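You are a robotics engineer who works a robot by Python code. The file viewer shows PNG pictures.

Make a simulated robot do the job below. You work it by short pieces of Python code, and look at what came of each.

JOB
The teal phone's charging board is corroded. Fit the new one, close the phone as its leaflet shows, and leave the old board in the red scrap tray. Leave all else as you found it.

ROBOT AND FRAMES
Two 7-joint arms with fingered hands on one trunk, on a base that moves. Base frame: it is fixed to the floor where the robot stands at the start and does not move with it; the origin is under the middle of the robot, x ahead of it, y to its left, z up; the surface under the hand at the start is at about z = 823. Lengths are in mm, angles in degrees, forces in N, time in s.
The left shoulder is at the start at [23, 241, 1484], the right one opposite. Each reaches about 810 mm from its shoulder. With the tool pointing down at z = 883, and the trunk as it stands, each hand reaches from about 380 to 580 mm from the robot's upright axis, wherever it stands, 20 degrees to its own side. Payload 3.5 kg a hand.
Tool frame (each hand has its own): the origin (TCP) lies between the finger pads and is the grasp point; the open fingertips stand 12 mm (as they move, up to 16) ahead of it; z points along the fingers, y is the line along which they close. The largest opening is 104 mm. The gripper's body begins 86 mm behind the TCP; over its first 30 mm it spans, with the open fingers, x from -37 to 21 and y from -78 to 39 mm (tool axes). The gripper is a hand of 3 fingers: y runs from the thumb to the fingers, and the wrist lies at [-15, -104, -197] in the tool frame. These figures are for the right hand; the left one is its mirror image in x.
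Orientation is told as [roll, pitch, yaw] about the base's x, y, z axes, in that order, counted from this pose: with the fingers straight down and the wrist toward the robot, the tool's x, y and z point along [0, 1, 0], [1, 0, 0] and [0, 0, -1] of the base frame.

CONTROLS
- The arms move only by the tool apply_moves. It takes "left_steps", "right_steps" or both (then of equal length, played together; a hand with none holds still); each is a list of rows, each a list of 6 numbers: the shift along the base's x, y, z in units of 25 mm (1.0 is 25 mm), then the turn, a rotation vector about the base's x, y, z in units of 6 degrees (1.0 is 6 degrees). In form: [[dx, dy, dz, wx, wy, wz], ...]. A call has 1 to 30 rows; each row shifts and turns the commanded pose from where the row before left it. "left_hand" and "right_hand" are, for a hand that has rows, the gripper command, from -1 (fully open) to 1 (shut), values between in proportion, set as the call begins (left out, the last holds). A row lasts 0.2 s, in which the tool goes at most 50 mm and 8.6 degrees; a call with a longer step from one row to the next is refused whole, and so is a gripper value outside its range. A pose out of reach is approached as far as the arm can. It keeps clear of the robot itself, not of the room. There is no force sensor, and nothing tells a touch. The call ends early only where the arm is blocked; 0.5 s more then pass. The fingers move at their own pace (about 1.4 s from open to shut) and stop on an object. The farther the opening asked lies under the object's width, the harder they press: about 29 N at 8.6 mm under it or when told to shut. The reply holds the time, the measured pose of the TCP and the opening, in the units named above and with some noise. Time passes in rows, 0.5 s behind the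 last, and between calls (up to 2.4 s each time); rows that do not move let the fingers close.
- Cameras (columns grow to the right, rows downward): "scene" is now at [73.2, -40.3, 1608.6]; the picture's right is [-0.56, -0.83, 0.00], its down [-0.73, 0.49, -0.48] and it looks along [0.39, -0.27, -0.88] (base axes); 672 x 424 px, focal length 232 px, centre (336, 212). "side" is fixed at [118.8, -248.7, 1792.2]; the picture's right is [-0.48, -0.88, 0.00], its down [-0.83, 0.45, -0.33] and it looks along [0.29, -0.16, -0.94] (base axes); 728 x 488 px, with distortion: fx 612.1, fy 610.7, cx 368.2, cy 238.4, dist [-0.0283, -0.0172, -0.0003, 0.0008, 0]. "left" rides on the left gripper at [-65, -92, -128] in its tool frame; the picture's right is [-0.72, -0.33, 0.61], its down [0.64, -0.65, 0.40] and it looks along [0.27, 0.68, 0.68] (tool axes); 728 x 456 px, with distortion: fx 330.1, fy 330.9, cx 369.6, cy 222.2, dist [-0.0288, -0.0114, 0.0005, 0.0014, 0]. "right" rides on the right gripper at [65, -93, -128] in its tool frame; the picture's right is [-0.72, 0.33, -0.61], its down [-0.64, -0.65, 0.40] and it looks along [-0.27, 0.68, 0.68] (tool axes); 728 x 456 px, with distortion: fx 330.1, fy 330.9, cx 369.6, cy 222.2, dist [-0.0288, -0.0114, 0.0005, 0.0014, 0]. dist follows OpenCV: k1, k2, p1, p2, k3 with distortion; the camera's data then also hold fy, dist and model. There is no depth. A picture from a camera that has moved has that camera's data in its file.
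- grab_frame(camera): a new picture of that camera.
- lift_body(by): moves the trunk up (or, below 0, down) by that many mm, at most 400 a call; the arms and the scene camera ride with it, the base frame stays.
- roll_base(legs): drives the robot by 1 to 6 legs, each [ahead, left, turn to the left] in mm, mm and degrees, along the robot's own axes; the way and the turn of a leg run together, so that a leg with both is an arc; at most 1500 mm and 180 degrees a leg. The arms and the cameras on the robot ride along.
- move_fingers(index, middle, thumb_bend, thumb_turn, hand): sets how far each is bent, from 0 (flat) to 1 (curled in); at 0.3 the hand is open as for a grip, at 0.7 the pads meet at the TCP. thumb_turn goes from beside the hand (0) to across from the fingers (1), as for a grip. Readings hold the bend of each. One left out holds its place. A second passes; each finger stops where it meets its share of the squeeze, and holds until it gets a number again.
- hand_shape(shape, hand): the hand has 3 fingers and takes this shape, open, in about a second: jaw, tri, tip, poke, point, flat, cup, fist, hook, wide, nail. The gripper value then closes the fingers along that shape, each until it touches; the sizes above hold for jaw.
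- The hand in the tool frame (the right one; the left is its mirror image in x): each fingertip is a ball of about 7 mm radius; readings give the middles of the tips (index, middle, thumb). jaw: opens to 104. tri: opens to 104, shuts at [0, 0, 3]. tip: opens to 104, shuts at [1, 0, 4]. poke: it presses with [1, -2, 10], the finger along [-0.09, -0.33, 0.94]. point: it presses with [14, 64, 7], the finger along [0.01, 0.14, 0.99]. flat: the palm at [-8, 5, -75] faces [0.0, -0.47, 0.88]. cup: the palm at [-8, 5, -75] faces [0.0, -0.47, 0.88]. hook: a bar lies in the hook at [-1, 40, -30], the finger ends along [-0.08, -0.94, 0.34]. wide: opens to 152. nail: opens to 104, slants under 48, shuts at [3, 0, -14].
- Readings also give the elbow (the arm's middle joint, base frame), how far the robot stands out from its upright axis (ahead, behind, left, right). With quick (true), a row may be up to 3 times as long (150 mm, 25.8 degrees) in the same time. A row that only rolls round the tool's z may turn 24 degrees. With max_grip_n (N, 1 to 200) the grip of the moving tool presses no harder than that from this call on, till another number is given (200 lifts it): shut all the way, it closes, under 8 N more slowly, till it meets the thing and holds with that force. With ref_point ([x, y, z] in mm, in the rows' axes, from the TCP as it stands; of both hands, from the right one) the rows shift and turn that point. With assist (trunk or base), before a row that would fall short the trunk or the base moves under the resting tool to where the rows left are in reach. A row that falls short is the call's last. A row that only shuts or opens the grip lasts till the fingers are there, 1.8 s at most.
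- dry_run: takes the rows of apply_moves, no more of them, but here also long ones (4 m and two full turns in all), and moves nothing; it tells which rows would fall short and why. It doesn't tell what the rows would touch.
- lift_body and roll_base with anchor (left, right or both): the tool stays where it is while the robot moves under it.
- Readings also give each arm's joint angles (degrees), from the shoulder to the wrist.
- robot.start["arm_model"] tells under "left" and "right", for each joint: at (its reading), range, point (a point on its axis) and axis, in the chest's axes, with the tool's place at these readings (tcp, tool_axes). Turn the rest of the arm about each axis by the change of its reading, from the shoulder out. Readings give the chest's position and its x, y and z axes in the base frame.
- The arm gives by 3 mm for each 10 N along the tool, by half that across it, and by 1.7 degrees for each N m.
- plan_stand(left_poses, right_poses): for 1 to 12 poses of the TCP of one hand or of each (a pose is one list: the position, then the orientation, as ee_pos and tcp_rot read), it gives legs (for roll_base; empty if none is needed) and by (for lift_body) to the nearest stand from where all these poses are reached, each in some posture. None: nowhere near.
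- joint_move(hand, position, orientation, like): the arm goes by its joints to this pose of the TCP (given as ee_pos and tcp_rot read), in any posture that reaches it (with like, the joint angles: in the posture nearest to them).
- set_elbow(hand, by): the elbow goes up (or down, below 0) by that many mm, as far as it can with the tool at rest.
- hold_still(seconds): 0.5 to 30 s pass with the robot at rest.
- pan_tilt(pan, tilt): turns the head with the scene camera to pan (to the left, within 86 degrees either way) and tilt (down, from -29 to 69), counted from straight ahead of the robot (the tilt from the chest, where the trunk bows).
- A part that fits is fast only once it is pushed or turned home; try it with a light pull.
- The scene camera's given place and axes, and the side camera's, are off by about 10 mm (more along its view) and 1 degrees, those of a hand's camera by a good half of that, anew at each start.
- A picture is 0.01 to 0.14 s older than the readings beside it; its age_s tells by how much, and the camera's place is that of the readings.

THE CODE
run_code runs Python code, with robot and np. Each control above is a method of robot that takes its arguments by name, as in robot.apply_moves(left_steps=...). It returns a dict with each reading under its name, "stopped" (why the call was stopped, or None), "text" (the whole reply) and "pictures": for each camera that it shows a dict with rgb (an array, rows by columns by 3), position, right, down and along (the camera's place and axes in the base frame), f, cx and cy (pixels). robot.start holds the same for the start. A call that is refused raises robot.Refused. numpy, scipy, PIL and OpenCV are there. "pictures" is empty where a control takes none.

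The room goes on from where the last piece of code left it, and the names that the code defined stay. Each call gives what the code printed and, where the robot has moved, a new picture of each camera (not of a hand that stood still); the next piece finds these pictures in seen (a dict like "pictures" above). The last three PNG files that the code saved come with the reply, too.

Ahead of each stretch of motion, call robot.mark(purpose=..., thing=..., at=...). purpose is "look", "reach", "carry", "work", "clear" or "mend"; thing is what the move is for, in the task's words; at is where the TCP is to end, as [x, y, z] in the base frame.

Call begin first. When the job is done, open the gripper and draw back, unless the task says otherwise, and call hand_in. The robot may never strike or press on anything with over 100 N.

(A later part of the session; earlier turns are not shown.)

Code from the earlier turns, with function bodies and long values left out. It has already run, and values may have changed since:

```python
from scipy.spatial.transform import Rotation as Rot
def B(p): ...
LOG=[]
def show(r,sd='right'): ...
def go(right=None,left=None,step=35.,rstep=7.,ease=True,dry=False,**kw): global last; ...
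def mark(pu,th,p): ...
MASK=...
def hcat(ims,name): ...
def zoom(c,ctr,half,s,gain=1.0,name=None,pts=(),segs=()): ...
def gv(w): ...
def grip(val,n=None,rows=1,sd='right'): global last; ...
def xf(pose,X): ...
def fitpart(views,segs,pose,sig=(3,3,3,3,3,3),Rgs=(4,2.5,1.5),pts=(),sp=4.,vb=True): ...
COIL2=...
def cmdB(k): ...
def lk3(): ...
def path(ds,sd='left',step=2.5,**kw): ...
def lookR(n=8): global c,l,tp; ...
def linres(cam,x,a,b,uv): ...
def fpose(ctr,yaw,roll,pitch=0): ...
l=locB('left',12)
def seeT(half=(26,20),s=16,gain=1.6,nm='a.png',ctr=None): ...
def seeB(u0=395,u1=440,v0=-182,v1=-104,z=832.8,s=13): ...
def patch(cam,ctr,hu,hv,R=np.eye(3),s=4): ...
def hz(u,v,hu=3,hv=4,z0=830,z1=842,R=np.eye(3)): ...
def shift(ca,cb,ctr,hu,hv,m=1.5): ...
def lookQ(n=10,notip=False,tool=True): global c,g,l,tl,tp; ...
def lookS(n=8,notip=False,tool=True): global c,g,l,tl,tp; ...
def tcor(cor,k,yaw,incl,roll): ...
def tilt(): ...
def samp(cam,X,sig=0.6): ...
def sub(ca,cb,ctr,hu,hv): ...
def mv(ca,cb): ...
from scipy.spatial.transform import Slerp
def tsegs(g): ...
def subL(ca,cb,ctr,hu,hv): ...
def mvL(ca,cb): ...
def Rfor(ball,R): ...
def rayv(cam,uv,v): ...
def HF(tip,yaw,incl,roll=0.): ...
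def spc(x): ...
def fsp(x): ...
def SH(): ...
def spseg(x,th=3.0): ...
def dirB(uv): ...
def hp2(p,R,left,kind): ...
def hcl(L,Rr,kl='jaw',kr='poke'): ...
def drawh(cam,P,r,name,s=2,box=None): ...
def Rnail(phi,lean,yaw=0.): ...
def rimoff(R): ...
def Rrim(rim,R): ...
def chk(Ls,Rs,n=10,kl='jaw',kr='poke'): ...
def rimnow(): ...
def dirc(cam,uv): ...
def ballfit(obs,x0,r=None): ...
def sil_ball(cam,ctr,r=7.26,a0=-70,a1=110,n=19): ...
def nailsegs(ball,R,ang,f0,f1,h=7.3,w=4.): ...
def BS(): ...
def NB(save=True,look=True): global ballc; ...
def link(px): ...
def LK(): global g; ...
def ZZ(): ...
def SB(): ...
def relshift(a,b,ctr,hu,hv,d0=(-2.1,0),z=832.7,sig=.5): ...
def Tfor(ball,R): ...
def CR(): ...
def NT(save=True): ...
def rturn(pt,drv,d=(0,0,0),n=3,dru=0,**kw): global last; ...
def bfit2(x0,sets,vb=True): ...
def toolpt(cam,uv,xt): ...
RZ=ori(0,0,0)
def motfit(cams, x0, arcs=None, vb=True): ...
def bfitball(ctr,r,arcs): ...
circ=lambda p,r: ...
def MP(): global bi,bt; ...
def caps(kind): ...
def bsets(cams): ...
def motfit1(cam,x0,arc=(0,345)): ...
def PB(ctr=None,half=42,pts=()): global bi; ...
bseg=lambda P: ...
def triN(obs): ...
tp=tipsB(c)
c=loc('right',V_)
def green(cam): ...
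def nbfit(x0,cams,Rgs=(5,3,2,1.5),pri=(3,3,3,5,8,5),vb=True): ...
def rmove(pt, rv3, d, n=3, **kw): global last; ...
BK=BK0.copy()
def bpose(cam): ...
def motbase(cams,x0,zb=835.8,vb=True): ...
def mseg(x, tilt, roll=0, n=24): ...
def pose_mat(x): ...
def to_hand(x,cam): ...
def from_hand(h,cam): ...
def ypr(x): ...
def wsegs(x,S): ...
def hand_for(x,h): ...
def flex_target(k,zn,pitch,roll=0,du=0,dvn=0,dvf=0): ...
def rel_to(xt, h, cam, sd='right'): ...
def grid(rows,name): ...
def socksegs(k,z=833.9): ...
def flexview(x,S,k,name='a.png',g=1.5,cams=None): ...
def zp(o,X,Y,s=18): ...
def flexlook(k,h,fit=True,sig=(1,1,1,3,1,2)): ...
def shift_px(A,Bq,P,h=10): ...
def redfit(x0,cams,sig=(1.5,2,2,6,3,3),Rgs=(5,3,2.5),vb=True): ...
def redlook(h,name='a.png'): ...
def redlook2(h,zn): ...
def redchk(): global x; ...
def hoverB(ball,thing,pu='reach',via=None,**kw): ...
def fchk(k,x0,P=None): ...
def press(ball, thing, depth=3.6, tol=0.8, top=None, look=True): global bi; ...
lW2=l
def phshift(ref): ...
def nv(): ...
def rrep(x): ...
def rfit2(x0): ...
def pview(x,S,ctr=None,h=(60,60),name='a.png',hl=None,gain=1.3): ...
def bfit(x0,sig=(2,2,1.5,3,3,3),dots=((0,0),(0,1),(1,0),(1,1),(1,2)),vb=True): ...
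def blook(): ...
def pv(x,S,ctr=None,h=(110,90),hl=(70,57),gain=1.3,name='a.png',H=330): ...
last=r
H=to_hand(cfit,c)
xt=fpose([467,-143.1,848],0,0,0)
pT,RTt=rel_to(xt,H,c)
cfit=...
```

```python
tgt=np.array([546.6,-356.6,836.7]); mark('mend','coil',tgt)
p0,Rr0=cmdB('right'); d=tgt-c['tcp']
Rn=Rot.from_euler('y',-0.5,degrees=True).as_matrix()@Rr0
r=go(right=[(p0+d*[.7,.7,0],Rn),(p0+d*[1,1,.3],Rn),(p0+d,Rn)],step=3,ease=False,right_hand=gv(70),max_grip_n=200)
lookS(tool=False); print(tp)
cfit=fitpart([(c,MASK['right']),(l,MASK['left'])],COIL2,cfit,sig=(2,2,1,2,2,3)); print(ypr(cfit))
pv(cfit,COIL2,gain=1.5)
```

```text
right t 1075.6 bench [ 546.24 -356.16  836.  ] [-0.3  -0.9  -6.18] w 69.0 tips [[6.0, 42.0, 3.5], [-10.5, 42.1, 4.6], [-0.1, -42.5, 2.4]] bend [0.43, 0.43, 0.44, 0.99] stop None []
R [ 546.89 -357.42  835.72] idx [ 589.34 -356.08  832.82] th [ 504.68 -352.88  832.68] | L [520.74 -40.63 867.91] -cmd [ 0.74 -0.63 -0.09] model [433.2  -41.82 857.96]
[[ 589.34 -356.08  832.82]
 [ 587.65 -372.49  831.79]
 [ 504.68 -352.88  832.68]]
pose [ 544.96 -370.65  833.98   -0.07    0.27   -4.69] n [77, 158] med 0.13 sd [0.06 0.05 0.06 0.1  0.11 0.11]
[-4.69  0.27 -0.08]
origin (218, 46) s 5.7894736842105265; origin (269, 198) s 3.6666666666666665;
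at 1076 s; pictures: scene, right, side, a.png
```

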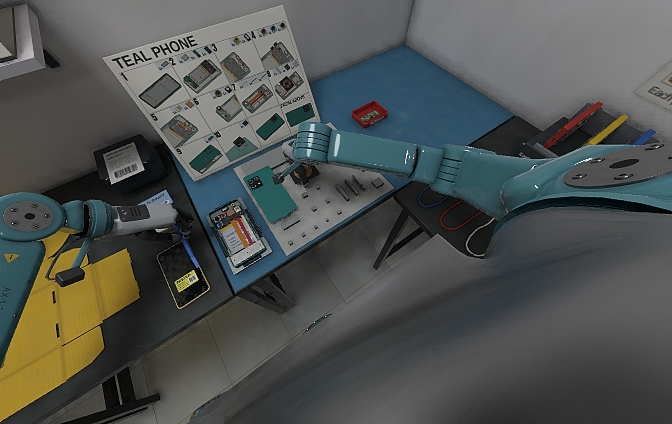

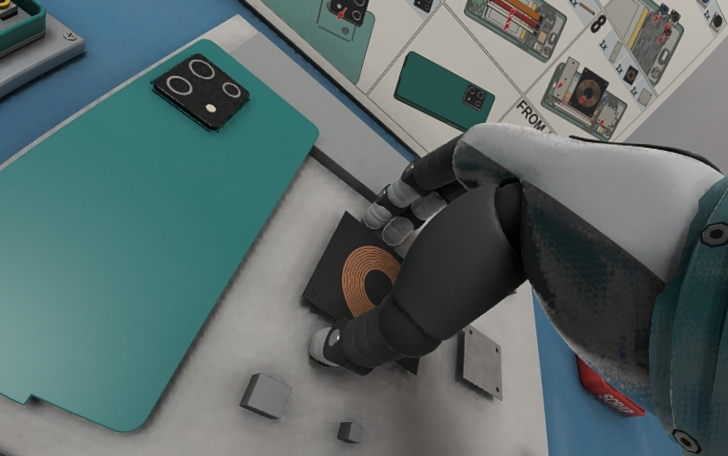

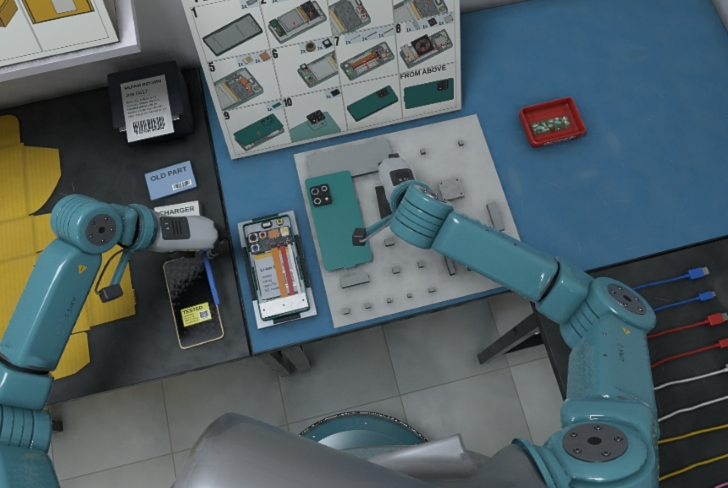

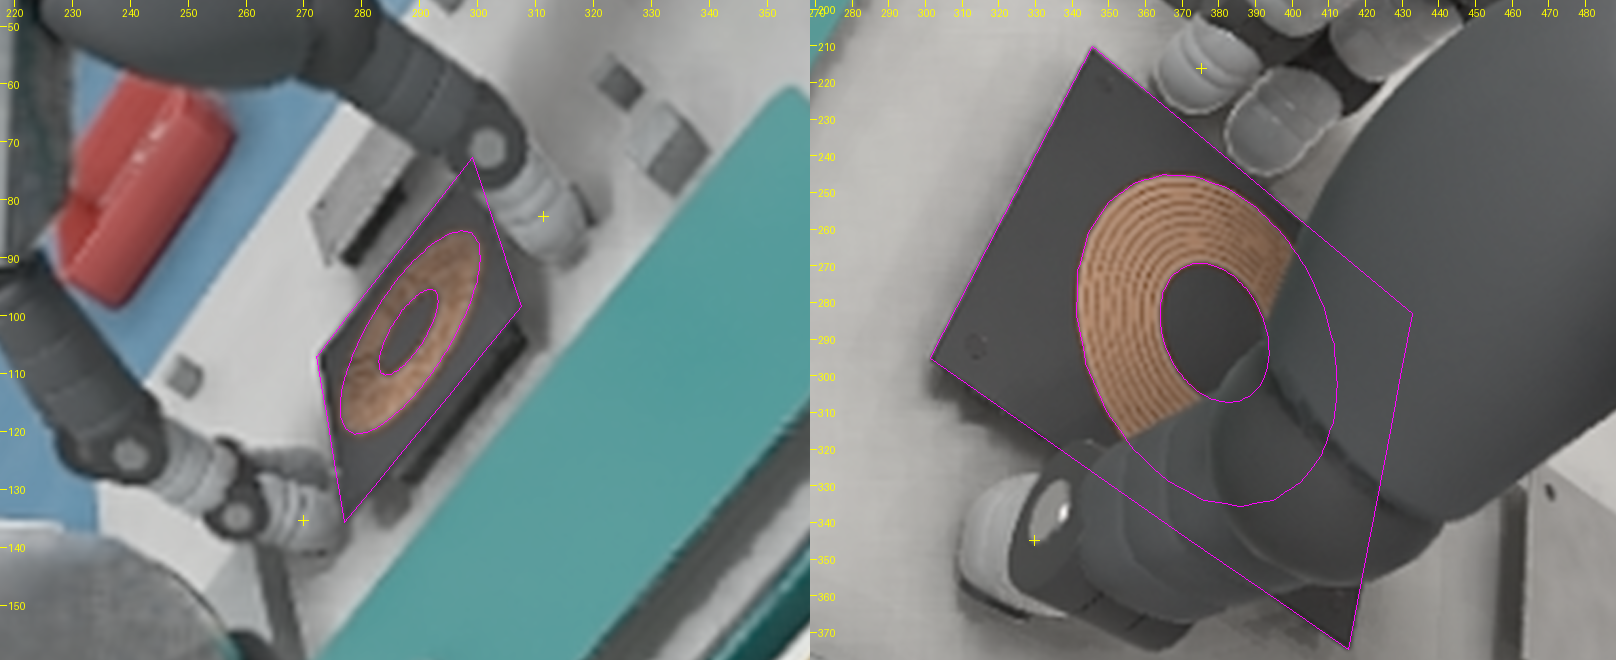

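```python
r=path([(0,0.3,0.6),(0,0,0),(0,0,0),(0,0,0)],sd='right',step=3,right_hand=gv(50),max_grip_n=4)
lookS(tool=False); print(tp)
cfit=fitpart([(c,MASK['right']),(l,MASK['left'])],COIL2,cfit,sig=(2,2,2,3,3,3),Rgs=(5,4,2.5,1.5)); print(ypr(cfit))
H=to_hand(cfit,c); print(H[0])
if last['right_width']>54.5 and abs(ypr(cfit)[1])<3:
    mark('carry','coil',[467.6,-129,846])
    r=path([(0,0,3),(0,1,7)],sd='right',step=3.5)
    lookS(tool=False)
    cfit=fitpart([(c,MASK['right']),(l,MASK['left'])],COIL2,from_hand(H,c),sig=(2,2,2,3,3,3),Rgs=(5,4,2.5,1.5)); print(ypr(cfit))
    print(to_hand(cfit,c)[0])
pv(cfit,COIL2,gain=1.5)
```

```text
right t 1076.8 bench [ 546.66 -356.56  835.6 ] [-0.2  -1.   -6.18] w 57.3 tips [[6.6, 35.5, 4.5], [-11.5, 35.9, 4.0], [0.1, -36.8, 3.2]] bend [0.48, 0.48, 0.48, 1.0] stop None []
R [ 546.86 -357.34  836.83] idx [ 582.93 -354.69  832.85] th [ 510.34 -353.23  833.07] | L [520.74 -40.59 867.92] -cmd [ 0.74 -0.59 -0.08] model [433.21 -41.8  857.97]
[[ 582.93 -354.69  832.85]
 [ 581.34 -372.72  833.41]
 [ 510.34 -353.23  833.07]]
pose [ 544.84 -370.82  834.59    0.96   -0.57   -4.99] n [78, 147] med 0.13 sd [0.06 0.05 0.06 0.1  0.11 0.11]
[-4.99 -0.53  0.99]
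[-13.61  -0.56   2.28]
right t 1077.7 bench [ 547.   -354.72  844.6 ] [-0.2  -1.   -6.18] w 57.2 tips [[6.6, 35.5, 4.5], [-11.5, 35.9, 4.0], [0.1, -36.8, 3.2]] bend [0.49, 0.48, 0.48, 1.0] stop None []
R [ 546.61 -356.03  846.26] idx [ 582.69 -353.41  842.35] th [ 510.11 -351.9   842.42] | L [520.77 -40.57 867.97] -cmd [ 0.77 -0.57 -0.03] model [433.23 -41.76 858.02]
pose [ 544.51 -369.55  843.37    3.93   -1.     -5.26] n [78, 143] med 0.17 sd [0.06 0.05 0.06 0.1  0.11 0.11]
[-5.29 -0.82  3.97]
[-13.65  -0.65   2.94]
origin (212, 41) s 5.7894736842105265; origin (268, 199) s 3.6666666666666665;
at 1078 s; pictures: scene, right, side, a.png
```

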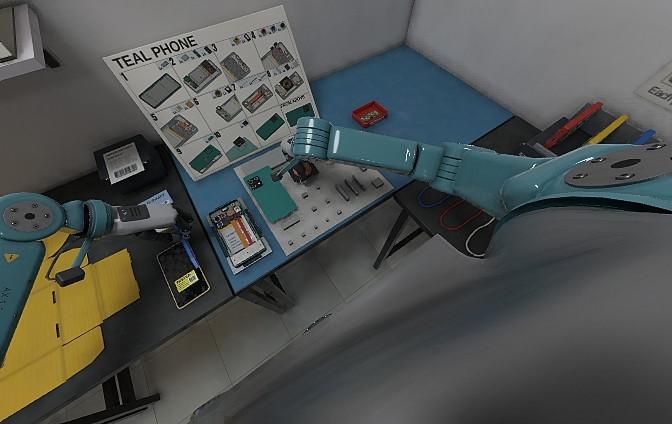

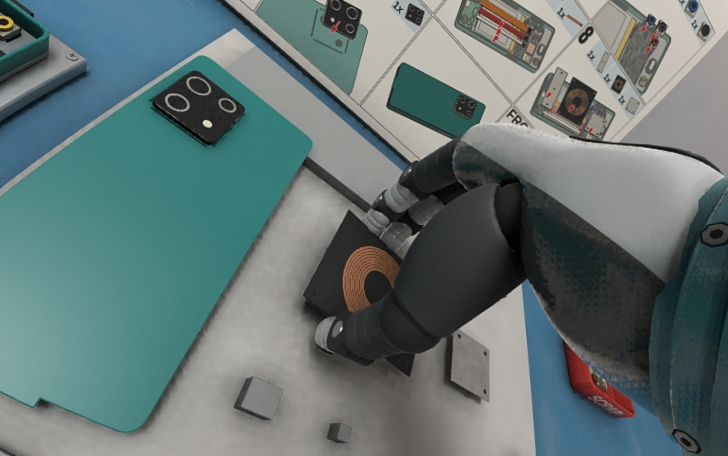

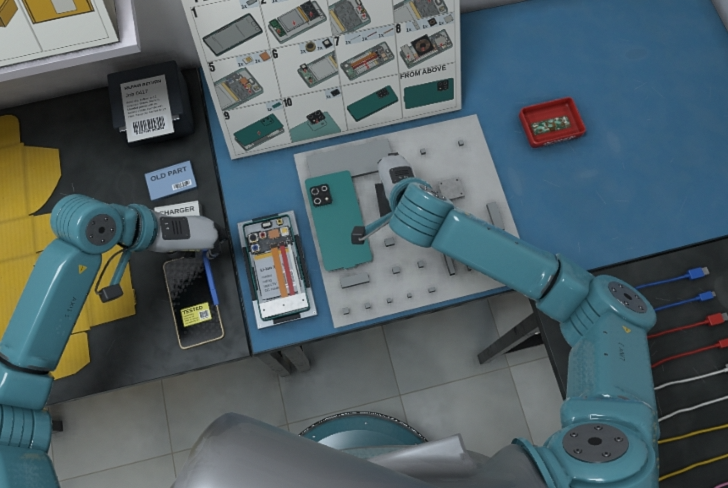

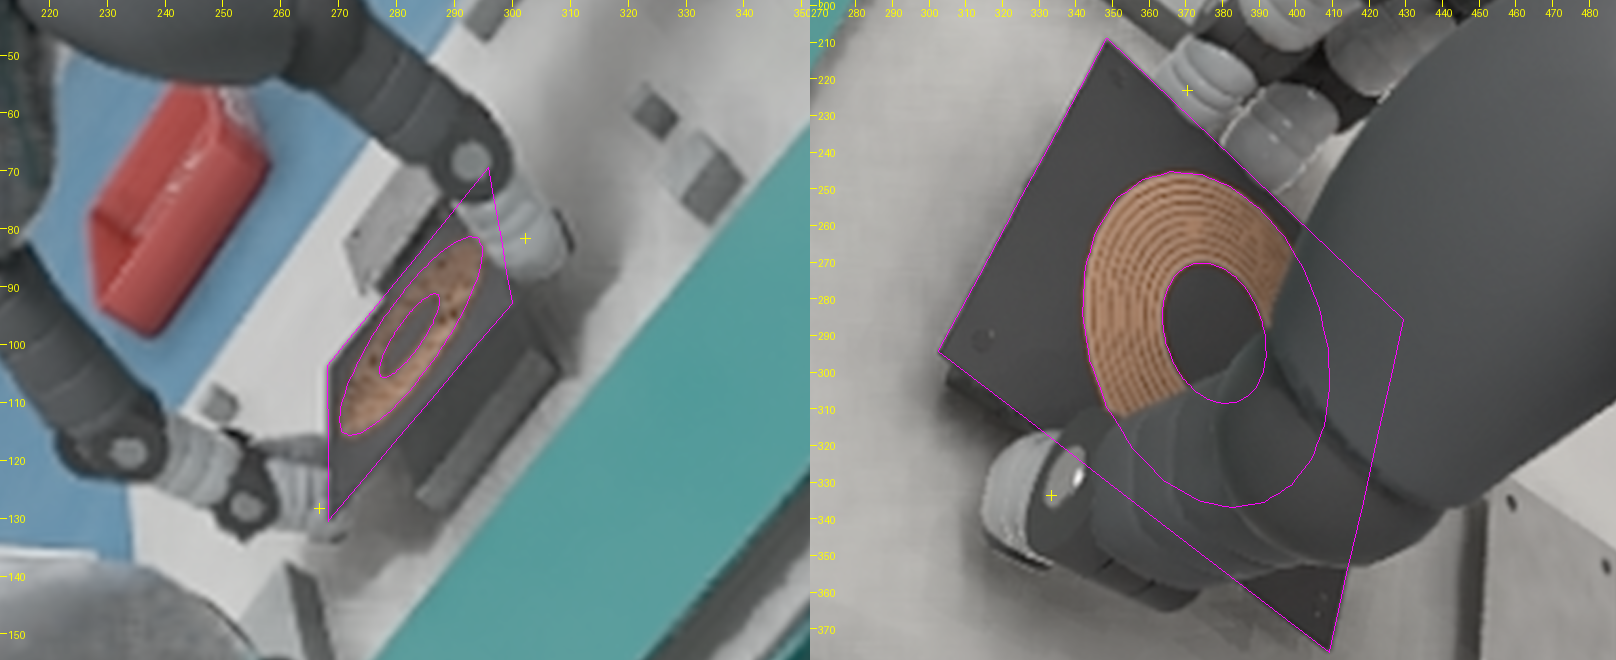

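```python
H=to_hand(cfit,c)
xt=fpose([467,-143.1,848.5],0,4.5,0)
pT,RTt=rel_to(xt,H,c); p0,Rr0=cmdB('right'); print(pT)
Rm=Slerp([0,1],Rot.from_matrix([Rr0,RTt]))([.15,.9]).as_matrix()
wp=[(p0+[-4,14,6.5],Rm[0]),(pT+[6,-20,2.5],Rm[1]),(pT,RTt)]
print(hcl(cmdB('left'),(pT-[0,0,6],RTt),'jaw','jaw'))
r=go(right=wp,step=22)
lookS(tool=False)
cfit=fitpart([(c,MASK['right']),(l,MASK['left'])],COIL2,from_hand(H,c),sig=(2,2,2,3,3,3),Rgs=(6,4,2.5,1.5)); print(ypr(cfit))
print(to_hand(cfit,c)[0])
pv(cfit,COIL2,gain=1.5,hl=(130,106))
```

```text
shift [-78.73 226.56   5.25] turn [0.57 0.79 5.29]
[ 467.04 -131.76  851.8 ]
(31, array([504., -68., 934.]), array([ 494., -121.,  936.]))
right t 1080.7 bench [ 468.29 -129.14  851.3 ] [ 0.7   0.   -1.28] w 56.7 tips [[6.6, 35.5, 4.5], [-11.5, 35.9, 4.0], [0.1, -36.8, 3.2]] bend [0.49, 0.48, 0.48, 1.0] stop None []
R [ 467.58 -129.39  853.14] idx [ 503.21 -123.5   848.69] th [ 430.79 -128.47  849.96] | L [520.77 -40.73 867.91] -cmd [ 0.77 -0.73 -0.09] model [433.24 -41.88 857.95]
pose [ 466.97 -143.33  849.44    6.94   -0.68   -0.22] n [72, 161] med 0.17 sd [0.03 0.06 0.05 0.07 0.1  0.09]
[-0.27 -0.67  6.95]
[-13.99  -0.31   3.55]
origin (261, 27) s 3.1132075471698113; origin (268, 199) s 3.6666666666666665;
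at 1081 s; pictures: scene, right, side, a.png
```

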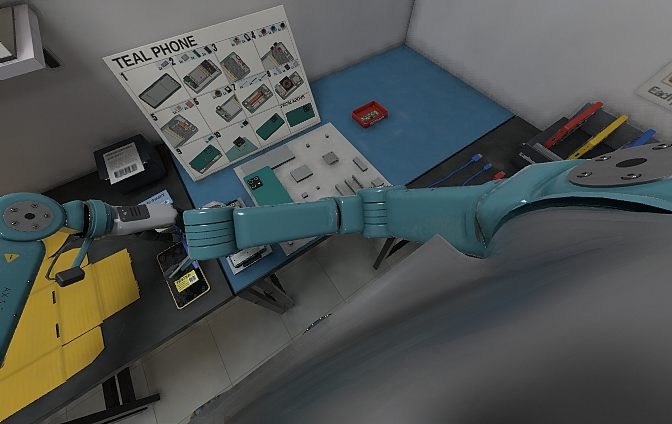

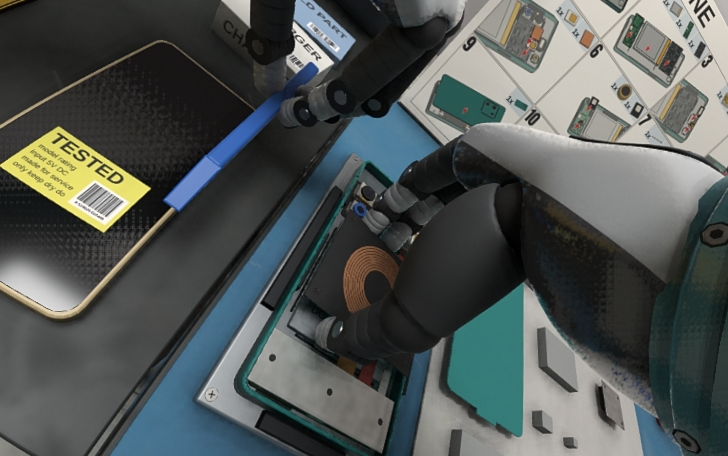

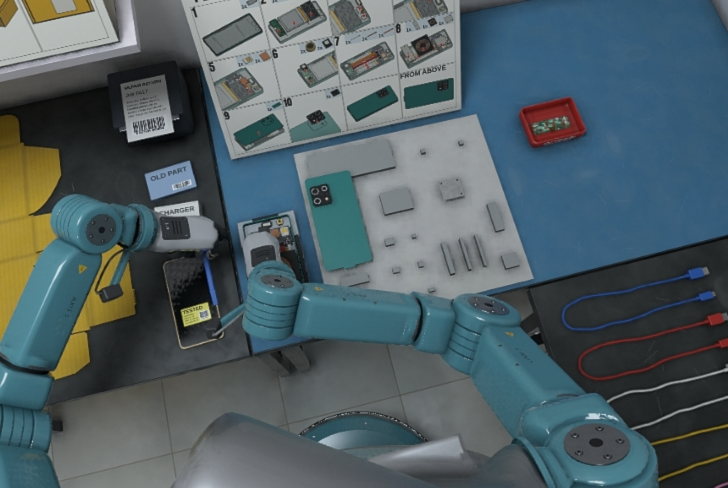

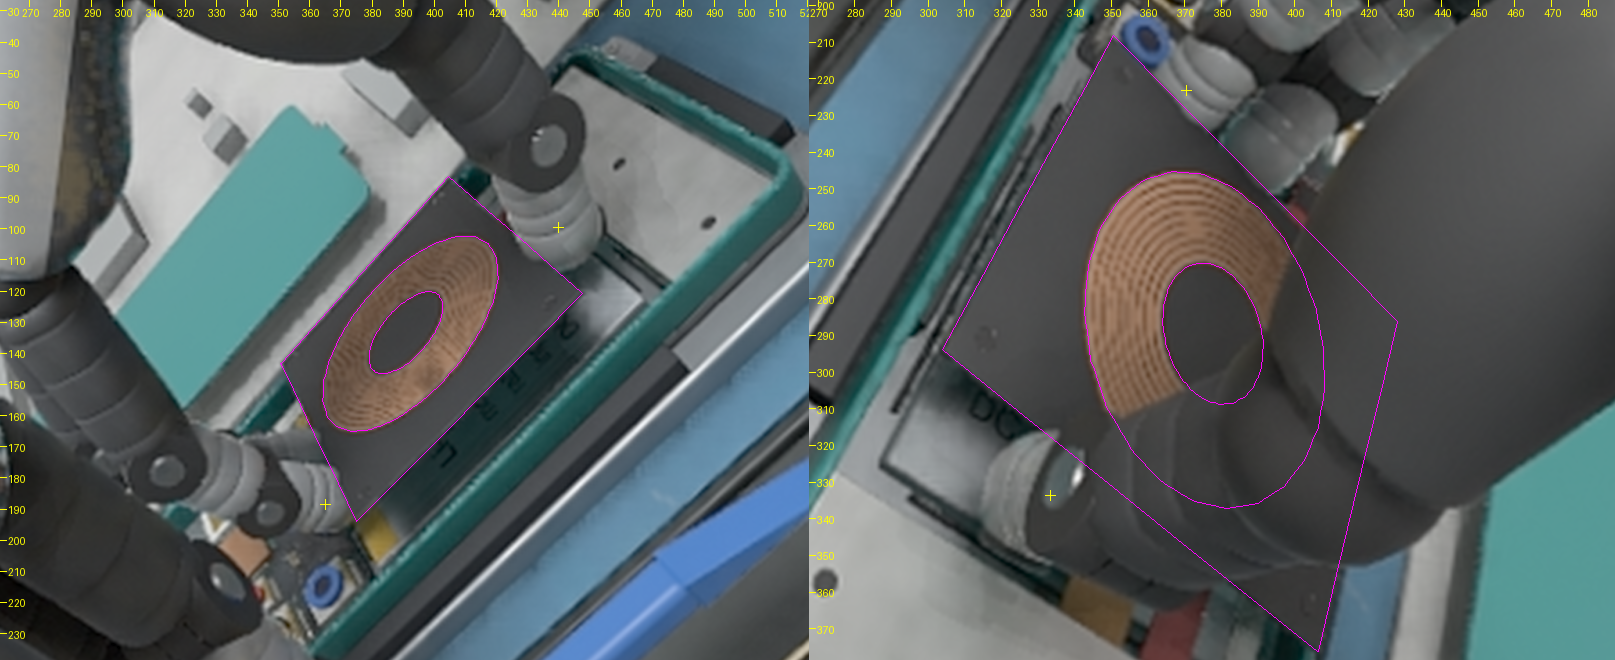

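```python
try: print(phshift(lW2))
except Exception as e: print(e)
SEATC=[((437,-105.85,837.7),(497,-105.85,837.7)),((437,-180.35,837.7),(497,-180.35,837.7)),((437,-105.85,837.7),(437,-180.35,837.7)),((497,-105.85,837.7),(497,-180.35,837.7))]
WL=[((400,v,840.5),(555,v,840.5)) for v in (-105.3,-103.1,-180.9,-183.2)]
hcat([zoom(l,[440,-180,840],(45,40),9,gain=1.6,segs=WL),zoom(c,[430,-180,840],(45,40),9,gain=2,segs=WL)],'a.png')
hcat([zoom(l,[460,-105,840],(60,50),7,gain=1.6,segs=WL),zoom(c,[460,-105,840],(60,50),7,gain=2,segs=WL)],'b.png')
```

```text
phone shift px [(array([5., 5.]), 0.38), (array([ 0. , -0.2]), 0.97), (array([-5. ,  1.8]), 0.4), (array([-5., -5.]), 0.4)]
None
origin (360, 50) s 9; origin (353, 350) s 9; origin (372, 112) s 7; origin (250, 214) s 7;
at 1081 s; pictures: a.png, b.png
```

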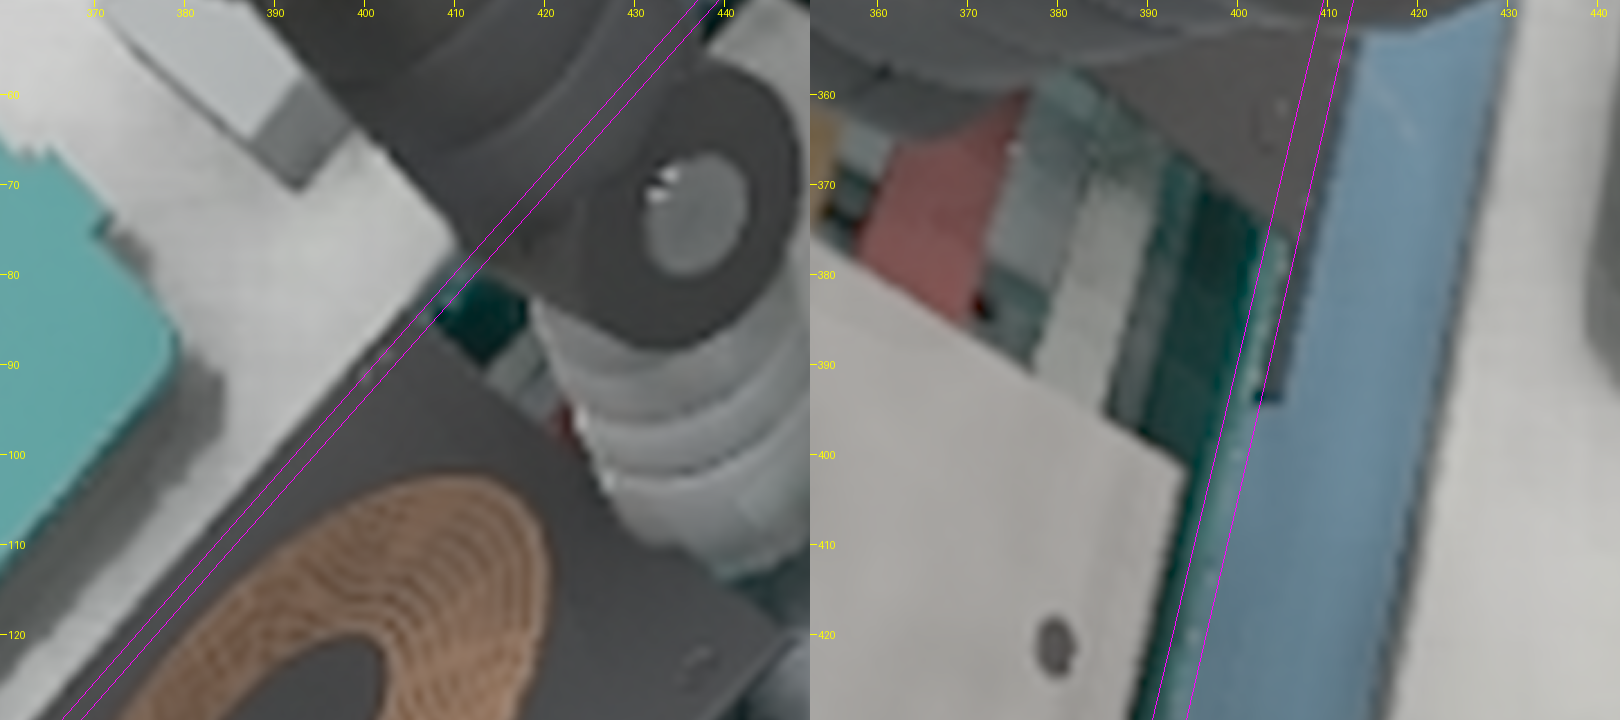

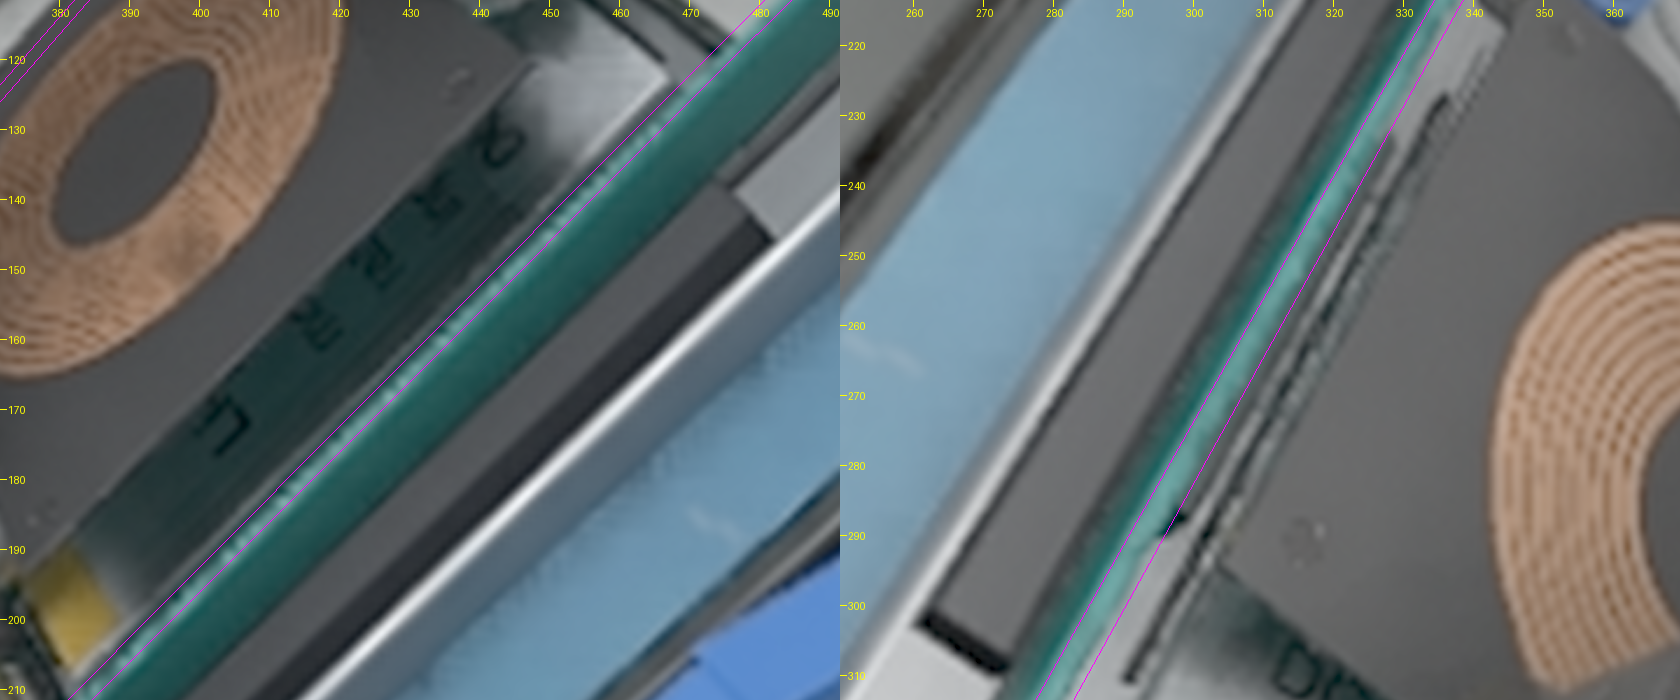

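```python
def cedge(x):
    P=xf(x,[(-30.05,-37.25,-1.5),(30.05,-37.25,-1.5),(-30.05,37.25,-1.5),(30.05,37.25,-1.5)]); print('bottom corners',P.round(2).tolist())
def cupd():
    global cfit,H
    lookS(tool=False)
    cfit=fitpart([(c,MASK['right']),(l,MASK['left'])],COIL2,from_hand(H,c),sig=(2,2,2,3,3,3),Rgs=(6,4,2.5,1.5)); print(ypr(cfit))
    H=to_hand(cfit,c); print(H[0],tp[:,2]); cedge(cfit)
H=to_hand(cfit,c)
xt=fpose([467,-143.3,847.6],0,7.6,0); cedge(xt)
r=go(right=[rel_to(xt,H,c)],step=1.5)
cupd()
pv(cfit,COIL2,gain=1.5,hl=(110,90))
```

```text
bottom corners [[436.95, -180.02, 841.19], [497.05, -180.02, 841.19], [436.95, -106.18, 851.04], [497.05, -106.18, 851.04]]
shift [ 0.   -0.01 -1.69] turn [0.66 0.67 0.27]
right t 1081.5 bench [ 468.59 -129.48  849.2 ] [ 1.1   0.6  -0.78] w 56.7 tips [[6.6, 35.5, 4.5], [-11.5, 35.9, 4.0], [0.1, -36.8, 3.2]] bend [0.49, 0.48, 0.48, 1.0] stop None []
R [ 467.88 -129.58  850.61] idx [ 503.4  -123.39  845.74] th [ 431.04 -128.91  847.92] | L [520.75 -40.6  867.91] -cmd [ 0.75 -0.6  -0.09] model [433.22 -41.76 857.95]
pose [ 467.42 -143.57  846.52    7.74    0.07    0.18] n [68, 160] med 0.16 sd [0.03 0.06 0.05 0.07 0.1  0.09]
[0.18 0.06 7.74]
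[-14.07  -0.21   3.81] [845.74 845.89 847.92]
bottom corners [[437.48, -180.37, 840.05], [497.58, -180.18, 839.99], [437.25, -106.55, 850.08], [497.35, -106.36, 850.02]]
origin (283, 46) s 3.6666666666666665; origin (268, 199) s 3.6666666666666665;
at 1081 s; pictures: scene, side, a.png
```

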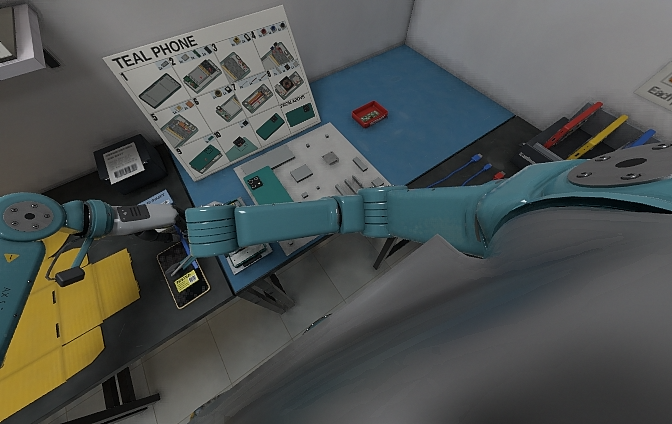

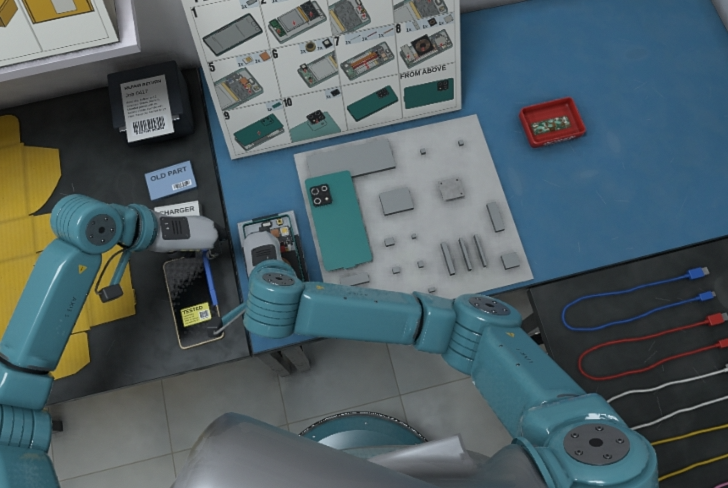

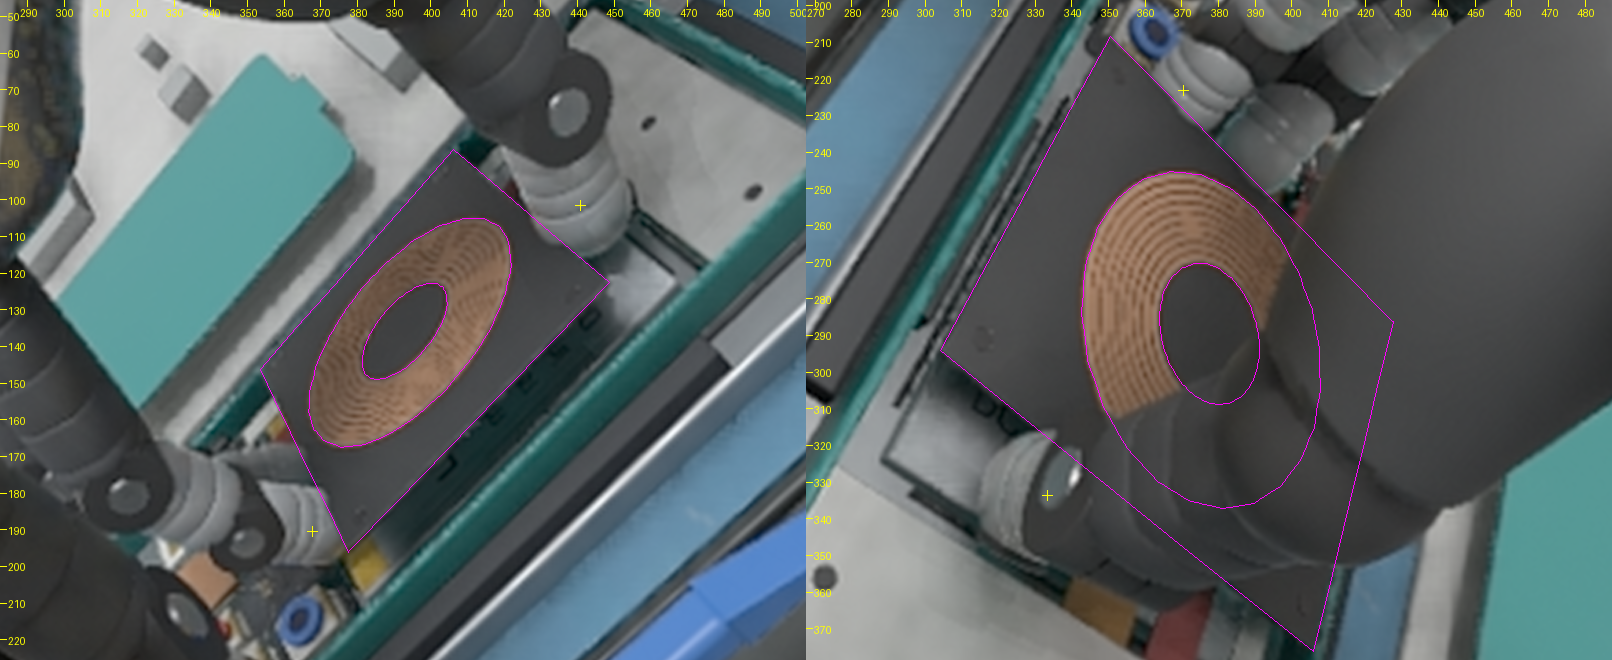

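```python
r=path([(-0.4,-0.15,-2.5)],sd='right',step=1.3)
cupd()
pv(cfit,COIL2,gain=1.5,hl=(110,90))
```

```text
right t 1082.0 bench [ 468.   -129.22  848.5 ] [ 1.2   0.6  -0.58] w 57.2 tips [[6.6, 35.5, 4.5], [-11.5, 35.9, 4.0], [0.1, -36.8, 3.2]] bend [0.49, 0.48, 0.48, 1.0] stop None []
R [ 467.34 -129.7   849.55] idx [ 502.89 -123.44  844.91] th [ 430.52 -129.08  846.64] | L [520.78 -40.59 868.02] -cmd [ 0.78 -0.59  0.02] model [433.24 -41.76 858.05]
pose [ 467.03 -143.6   845.52    8.35   -0.36    0.42] n [66, 160] med 0.18 sd [0.03 0.06 0.05 0.08 0.1  0.08]
[ 0.39 -0.39  8.35]
[-13.99  -0.11   3.75] [844.91 845.04 846.64]
bottom corners [[437.28, -180.45, 838.42], [497.38, -180.03, 838.83], [436.7, -106.74, 849.24], [496.8, -106.33, 849.65]]
origin (284, 46) s 3.6666666666666665; origin (268, 199) s 3.6666666666666665;
at 1082 s; pictures: scene, side, a.png
```

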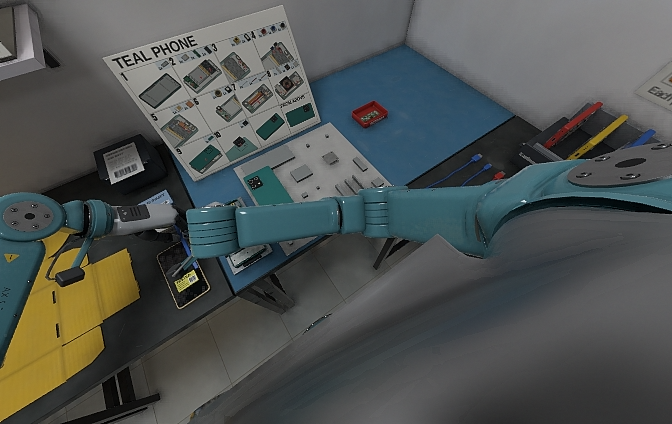

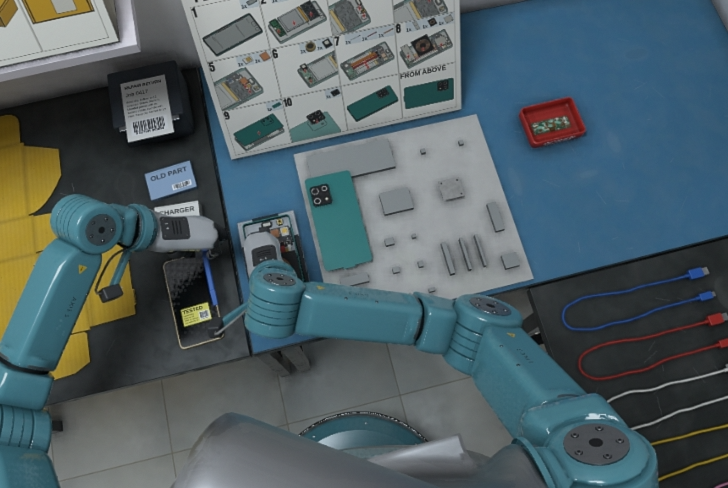

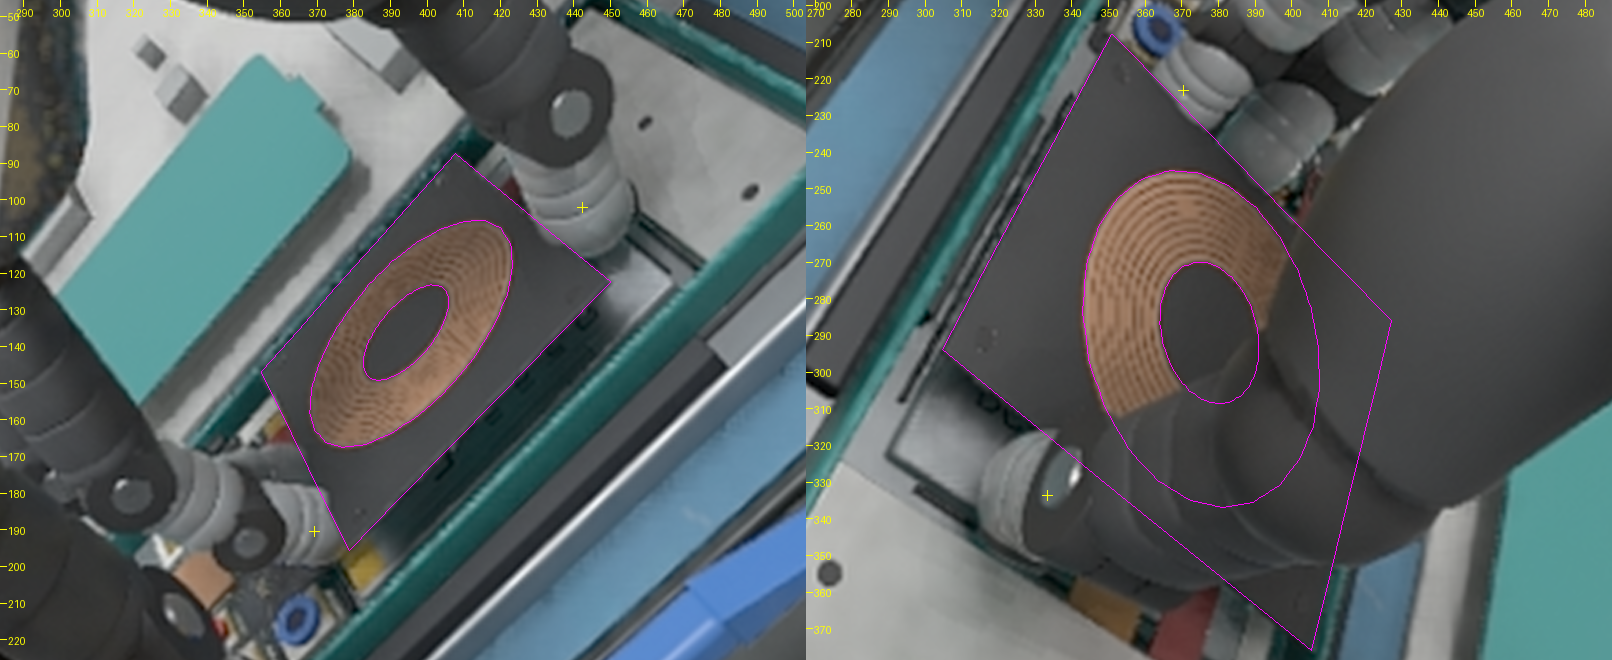

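```python
mark('clear','coil',[467.3,-129.7,856])
r=path([(0,0,0),(0,0,1.5),(0,0,5)],sd='right',step=5,right_hand=gv(64),max_grip_n=200)
lookS(tool=False)
cfit=fitpart([(c,MASK['right']),(l,MASK['left'])],COIL2,fpose([467,-143.2,838.5],0,0,0),sig=(2,2,2,3,3,3),Rgs=(7,5,4,2.5,1.5)); print(ypr(cfit)); cedge(cfit)
pv(cfit,COIL2,gain=1.5,hl=(110,90))
```

```text
right t 1082.9 bench [ 467.12 -128.62  853.9 ] [ 1.2   0.8  -0.68] w 63.9 tips [[6.2, 37.6, 4.3], [-11.6, 39.0, 4.7], [0.6, -38.9, 2.9]] bend [0.46, 0.46, 0.46, 0.99] stop None []
R [ 466.51 -128.62  854.08] idx [ 504.13 -122.82  849.41] th [ 427.59 -127.47  851.7 ] | L [520.66 -40.9  867.63] -cmd [ 0.66 -0.9  -0.37] model [433.13 -42.08 857.68]
pose [ 465.78 -140.97  840.08    2.01    0.02    0.56] n [81, 166] med 0.19 sd [0.03 0.06 0.05 0.09 0.11 0.08]
[0.56 0.01 2.01]
bottom corners [[436.09, -178.43, 837.28], [496.19, -177.85, 837.27], [435.37, -103.98, 839.9], [495.47, -103.4, 839.89]]
origin (291, 51) s 3.6666666666666665; origin (255, 203) s 3.6666666666666665;
at 1083 s; pictures: scene, right, side, a.png
```

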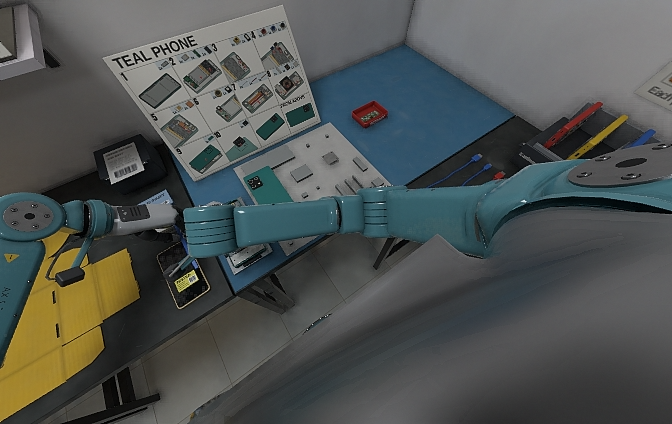

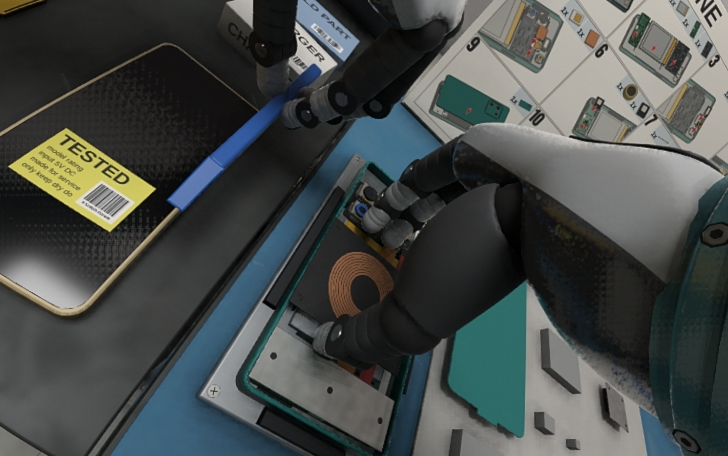

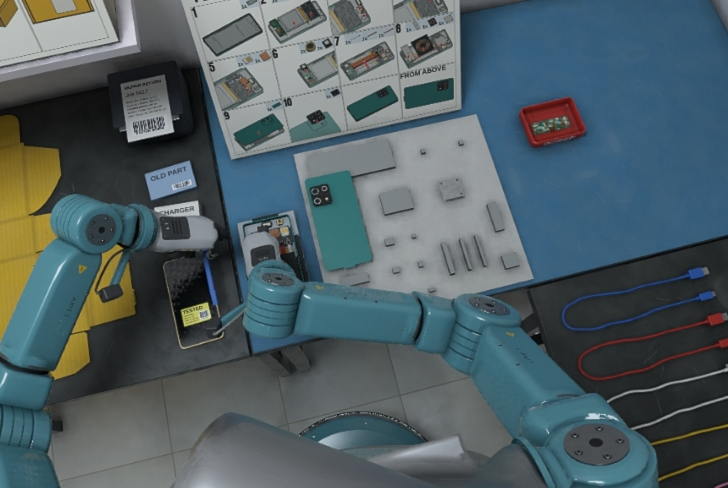

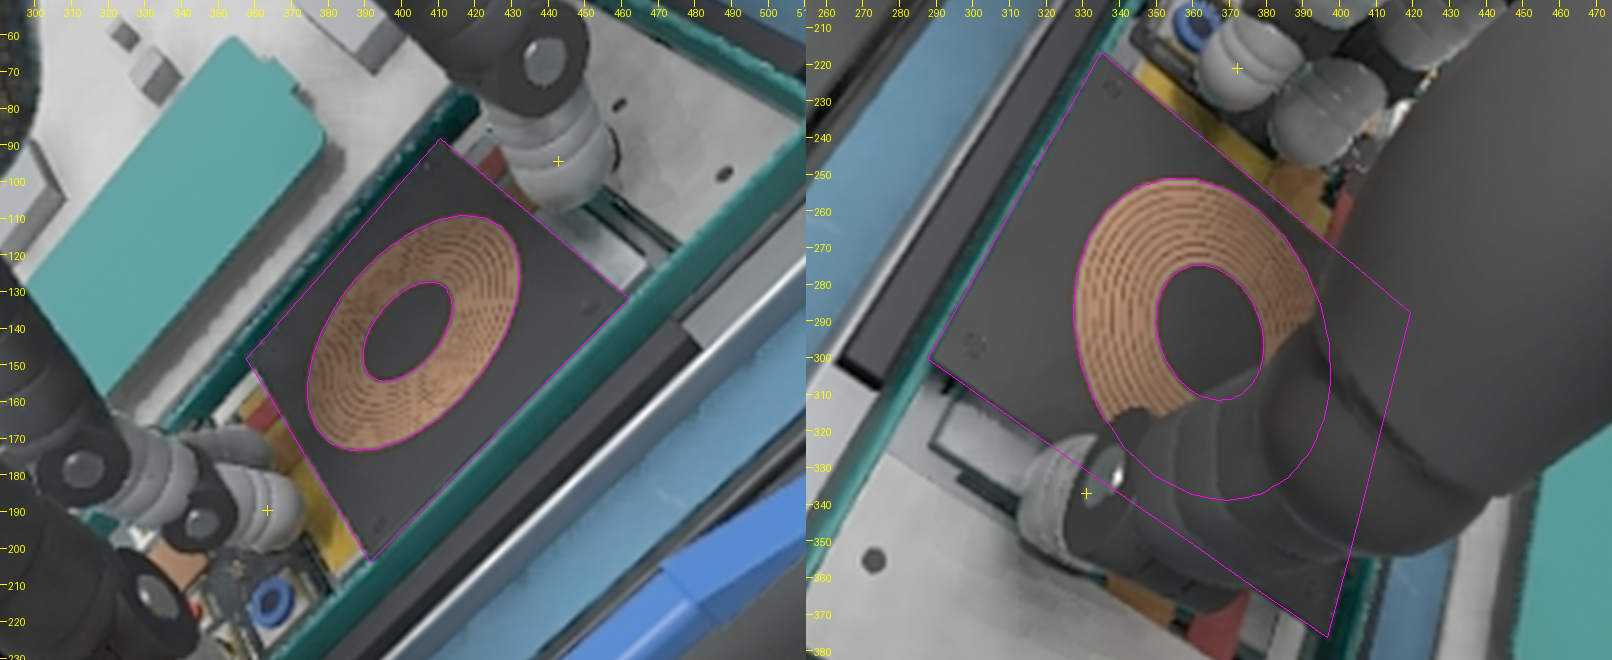

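```python
print(RZ.round(2),BK)
for ball in ([454,-96,847],[467,-143,845]):
    for ru in (0,8,15):
        Rq=Rot.from_euler('x',ru,degrees=True).as_matrix()@RZ
        q=Rfor(np.array(ball,float),Rq); print(ball,ru,hcl(cmdB('left'),q,'jaw','poke'))
```

```text
[[ 0.  1.  0.]
 [ 1.  0.  0.]
 [ 0.  0. -1.]] [1.46 0.91 3.62]
[454, -96, 847] 0 (6, array([503., -68., 945.]), array([480., -85., 941.]))
[454, -96, 847] 8 (15, array([503., -68., 945.]), array([480., -99., 941.]))
[454, -96, 847] 15 (21, array([507., -69., 910.]), array([ 480., -103.,  906.]))
[467, -143, 845] 0 (42, array([504., -68., 934.]), array([ 493., -132.,  939.]))
[467, -143, 845] 8 (53, array([507., -69., 910.]), array([ 493., -143.,  904.]))
[467, -143, 845] 15 (60, array([507., -69., 910.]), array([ 493., -148.,  892.]))
at 1083 s; pictures: none, as the robot has not moved
```

```python
mark('mend','coil',[453,-97,854])
r=path([(0,-3,9)],sd='right',step=6)
r=robot.hand_shape(shape='poke',hand='right'); last=r; LOG.append(r); show(r,'right')
RP=Rot.from_euler('x',12,degrees=True).as_matrix()@RZ
T=Rfor(np.array([454,-97,851.]),RP); T=(T[0]-np.array([.3,.8,.8]),T[1])
chk([cmdB('left')]*2,[cmdB('right'),T],5,'jaw','poke')
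r=go(right=[(T[0]+[1,-4,3],RP),T],step=9)
PB(ctr=[454,-103,841],half=50)
```

```text
right t 1083.7 bench [ 467.51 -132.45  862.8 ] [ 1.2   0.7  -0.68] w 64.8 tips [[6.2, 39.3, 4.4], [-11.6, 39.0, 4.7], [0.0, -40.7, 2.7]] bend [0.46, 0.46, 0.45, 0.99] stop None []
right t 1085.3 bench [ 467.09 -131.22  862.  ] [ 1.4   0.6  -0.78] w 0.1 tips [[3.0, 2.8, 4.2], [-8.4, -2.5, -45.8], [12.8, 1.7, -36.3]] bend [0.7, 0.91, 1.0, 0.9] stop None []
[(35, 852, 856), (31, 850, 856), (27, 847, 856), (23, 845, 856), (20, 843, 856)]
right t 1086.9 bench [452.84 -96.51 853.1 ] [12.1   0.1  -0.18] w 0.1 tips [[3.0, -1.2, 3.1], [-8.4, -3.9, -46.0], [5.2, -3.5, -40.3]] bend [0.71, 0.93, 1.0, 1.0] stop None []
R [454.2  -97.32 853.93] idx [453.01 -93.74 851.52] th [ 450.78 -100.63  894.43] | L [520.23 -40.55 867.49] -cmd [ 0.23 -0.55 -0.51] model [432.67 -42.   857.76]
ball(model) [455.11 -95.15 850.69] read [453.  -93.7 851.5] R-cmd [1.41 2.66 0.49]
origin (389, 106) s 8.0; origin (312, 237) s 8.0;
at 1087 s; pictures: scene, right, side, a.png
```

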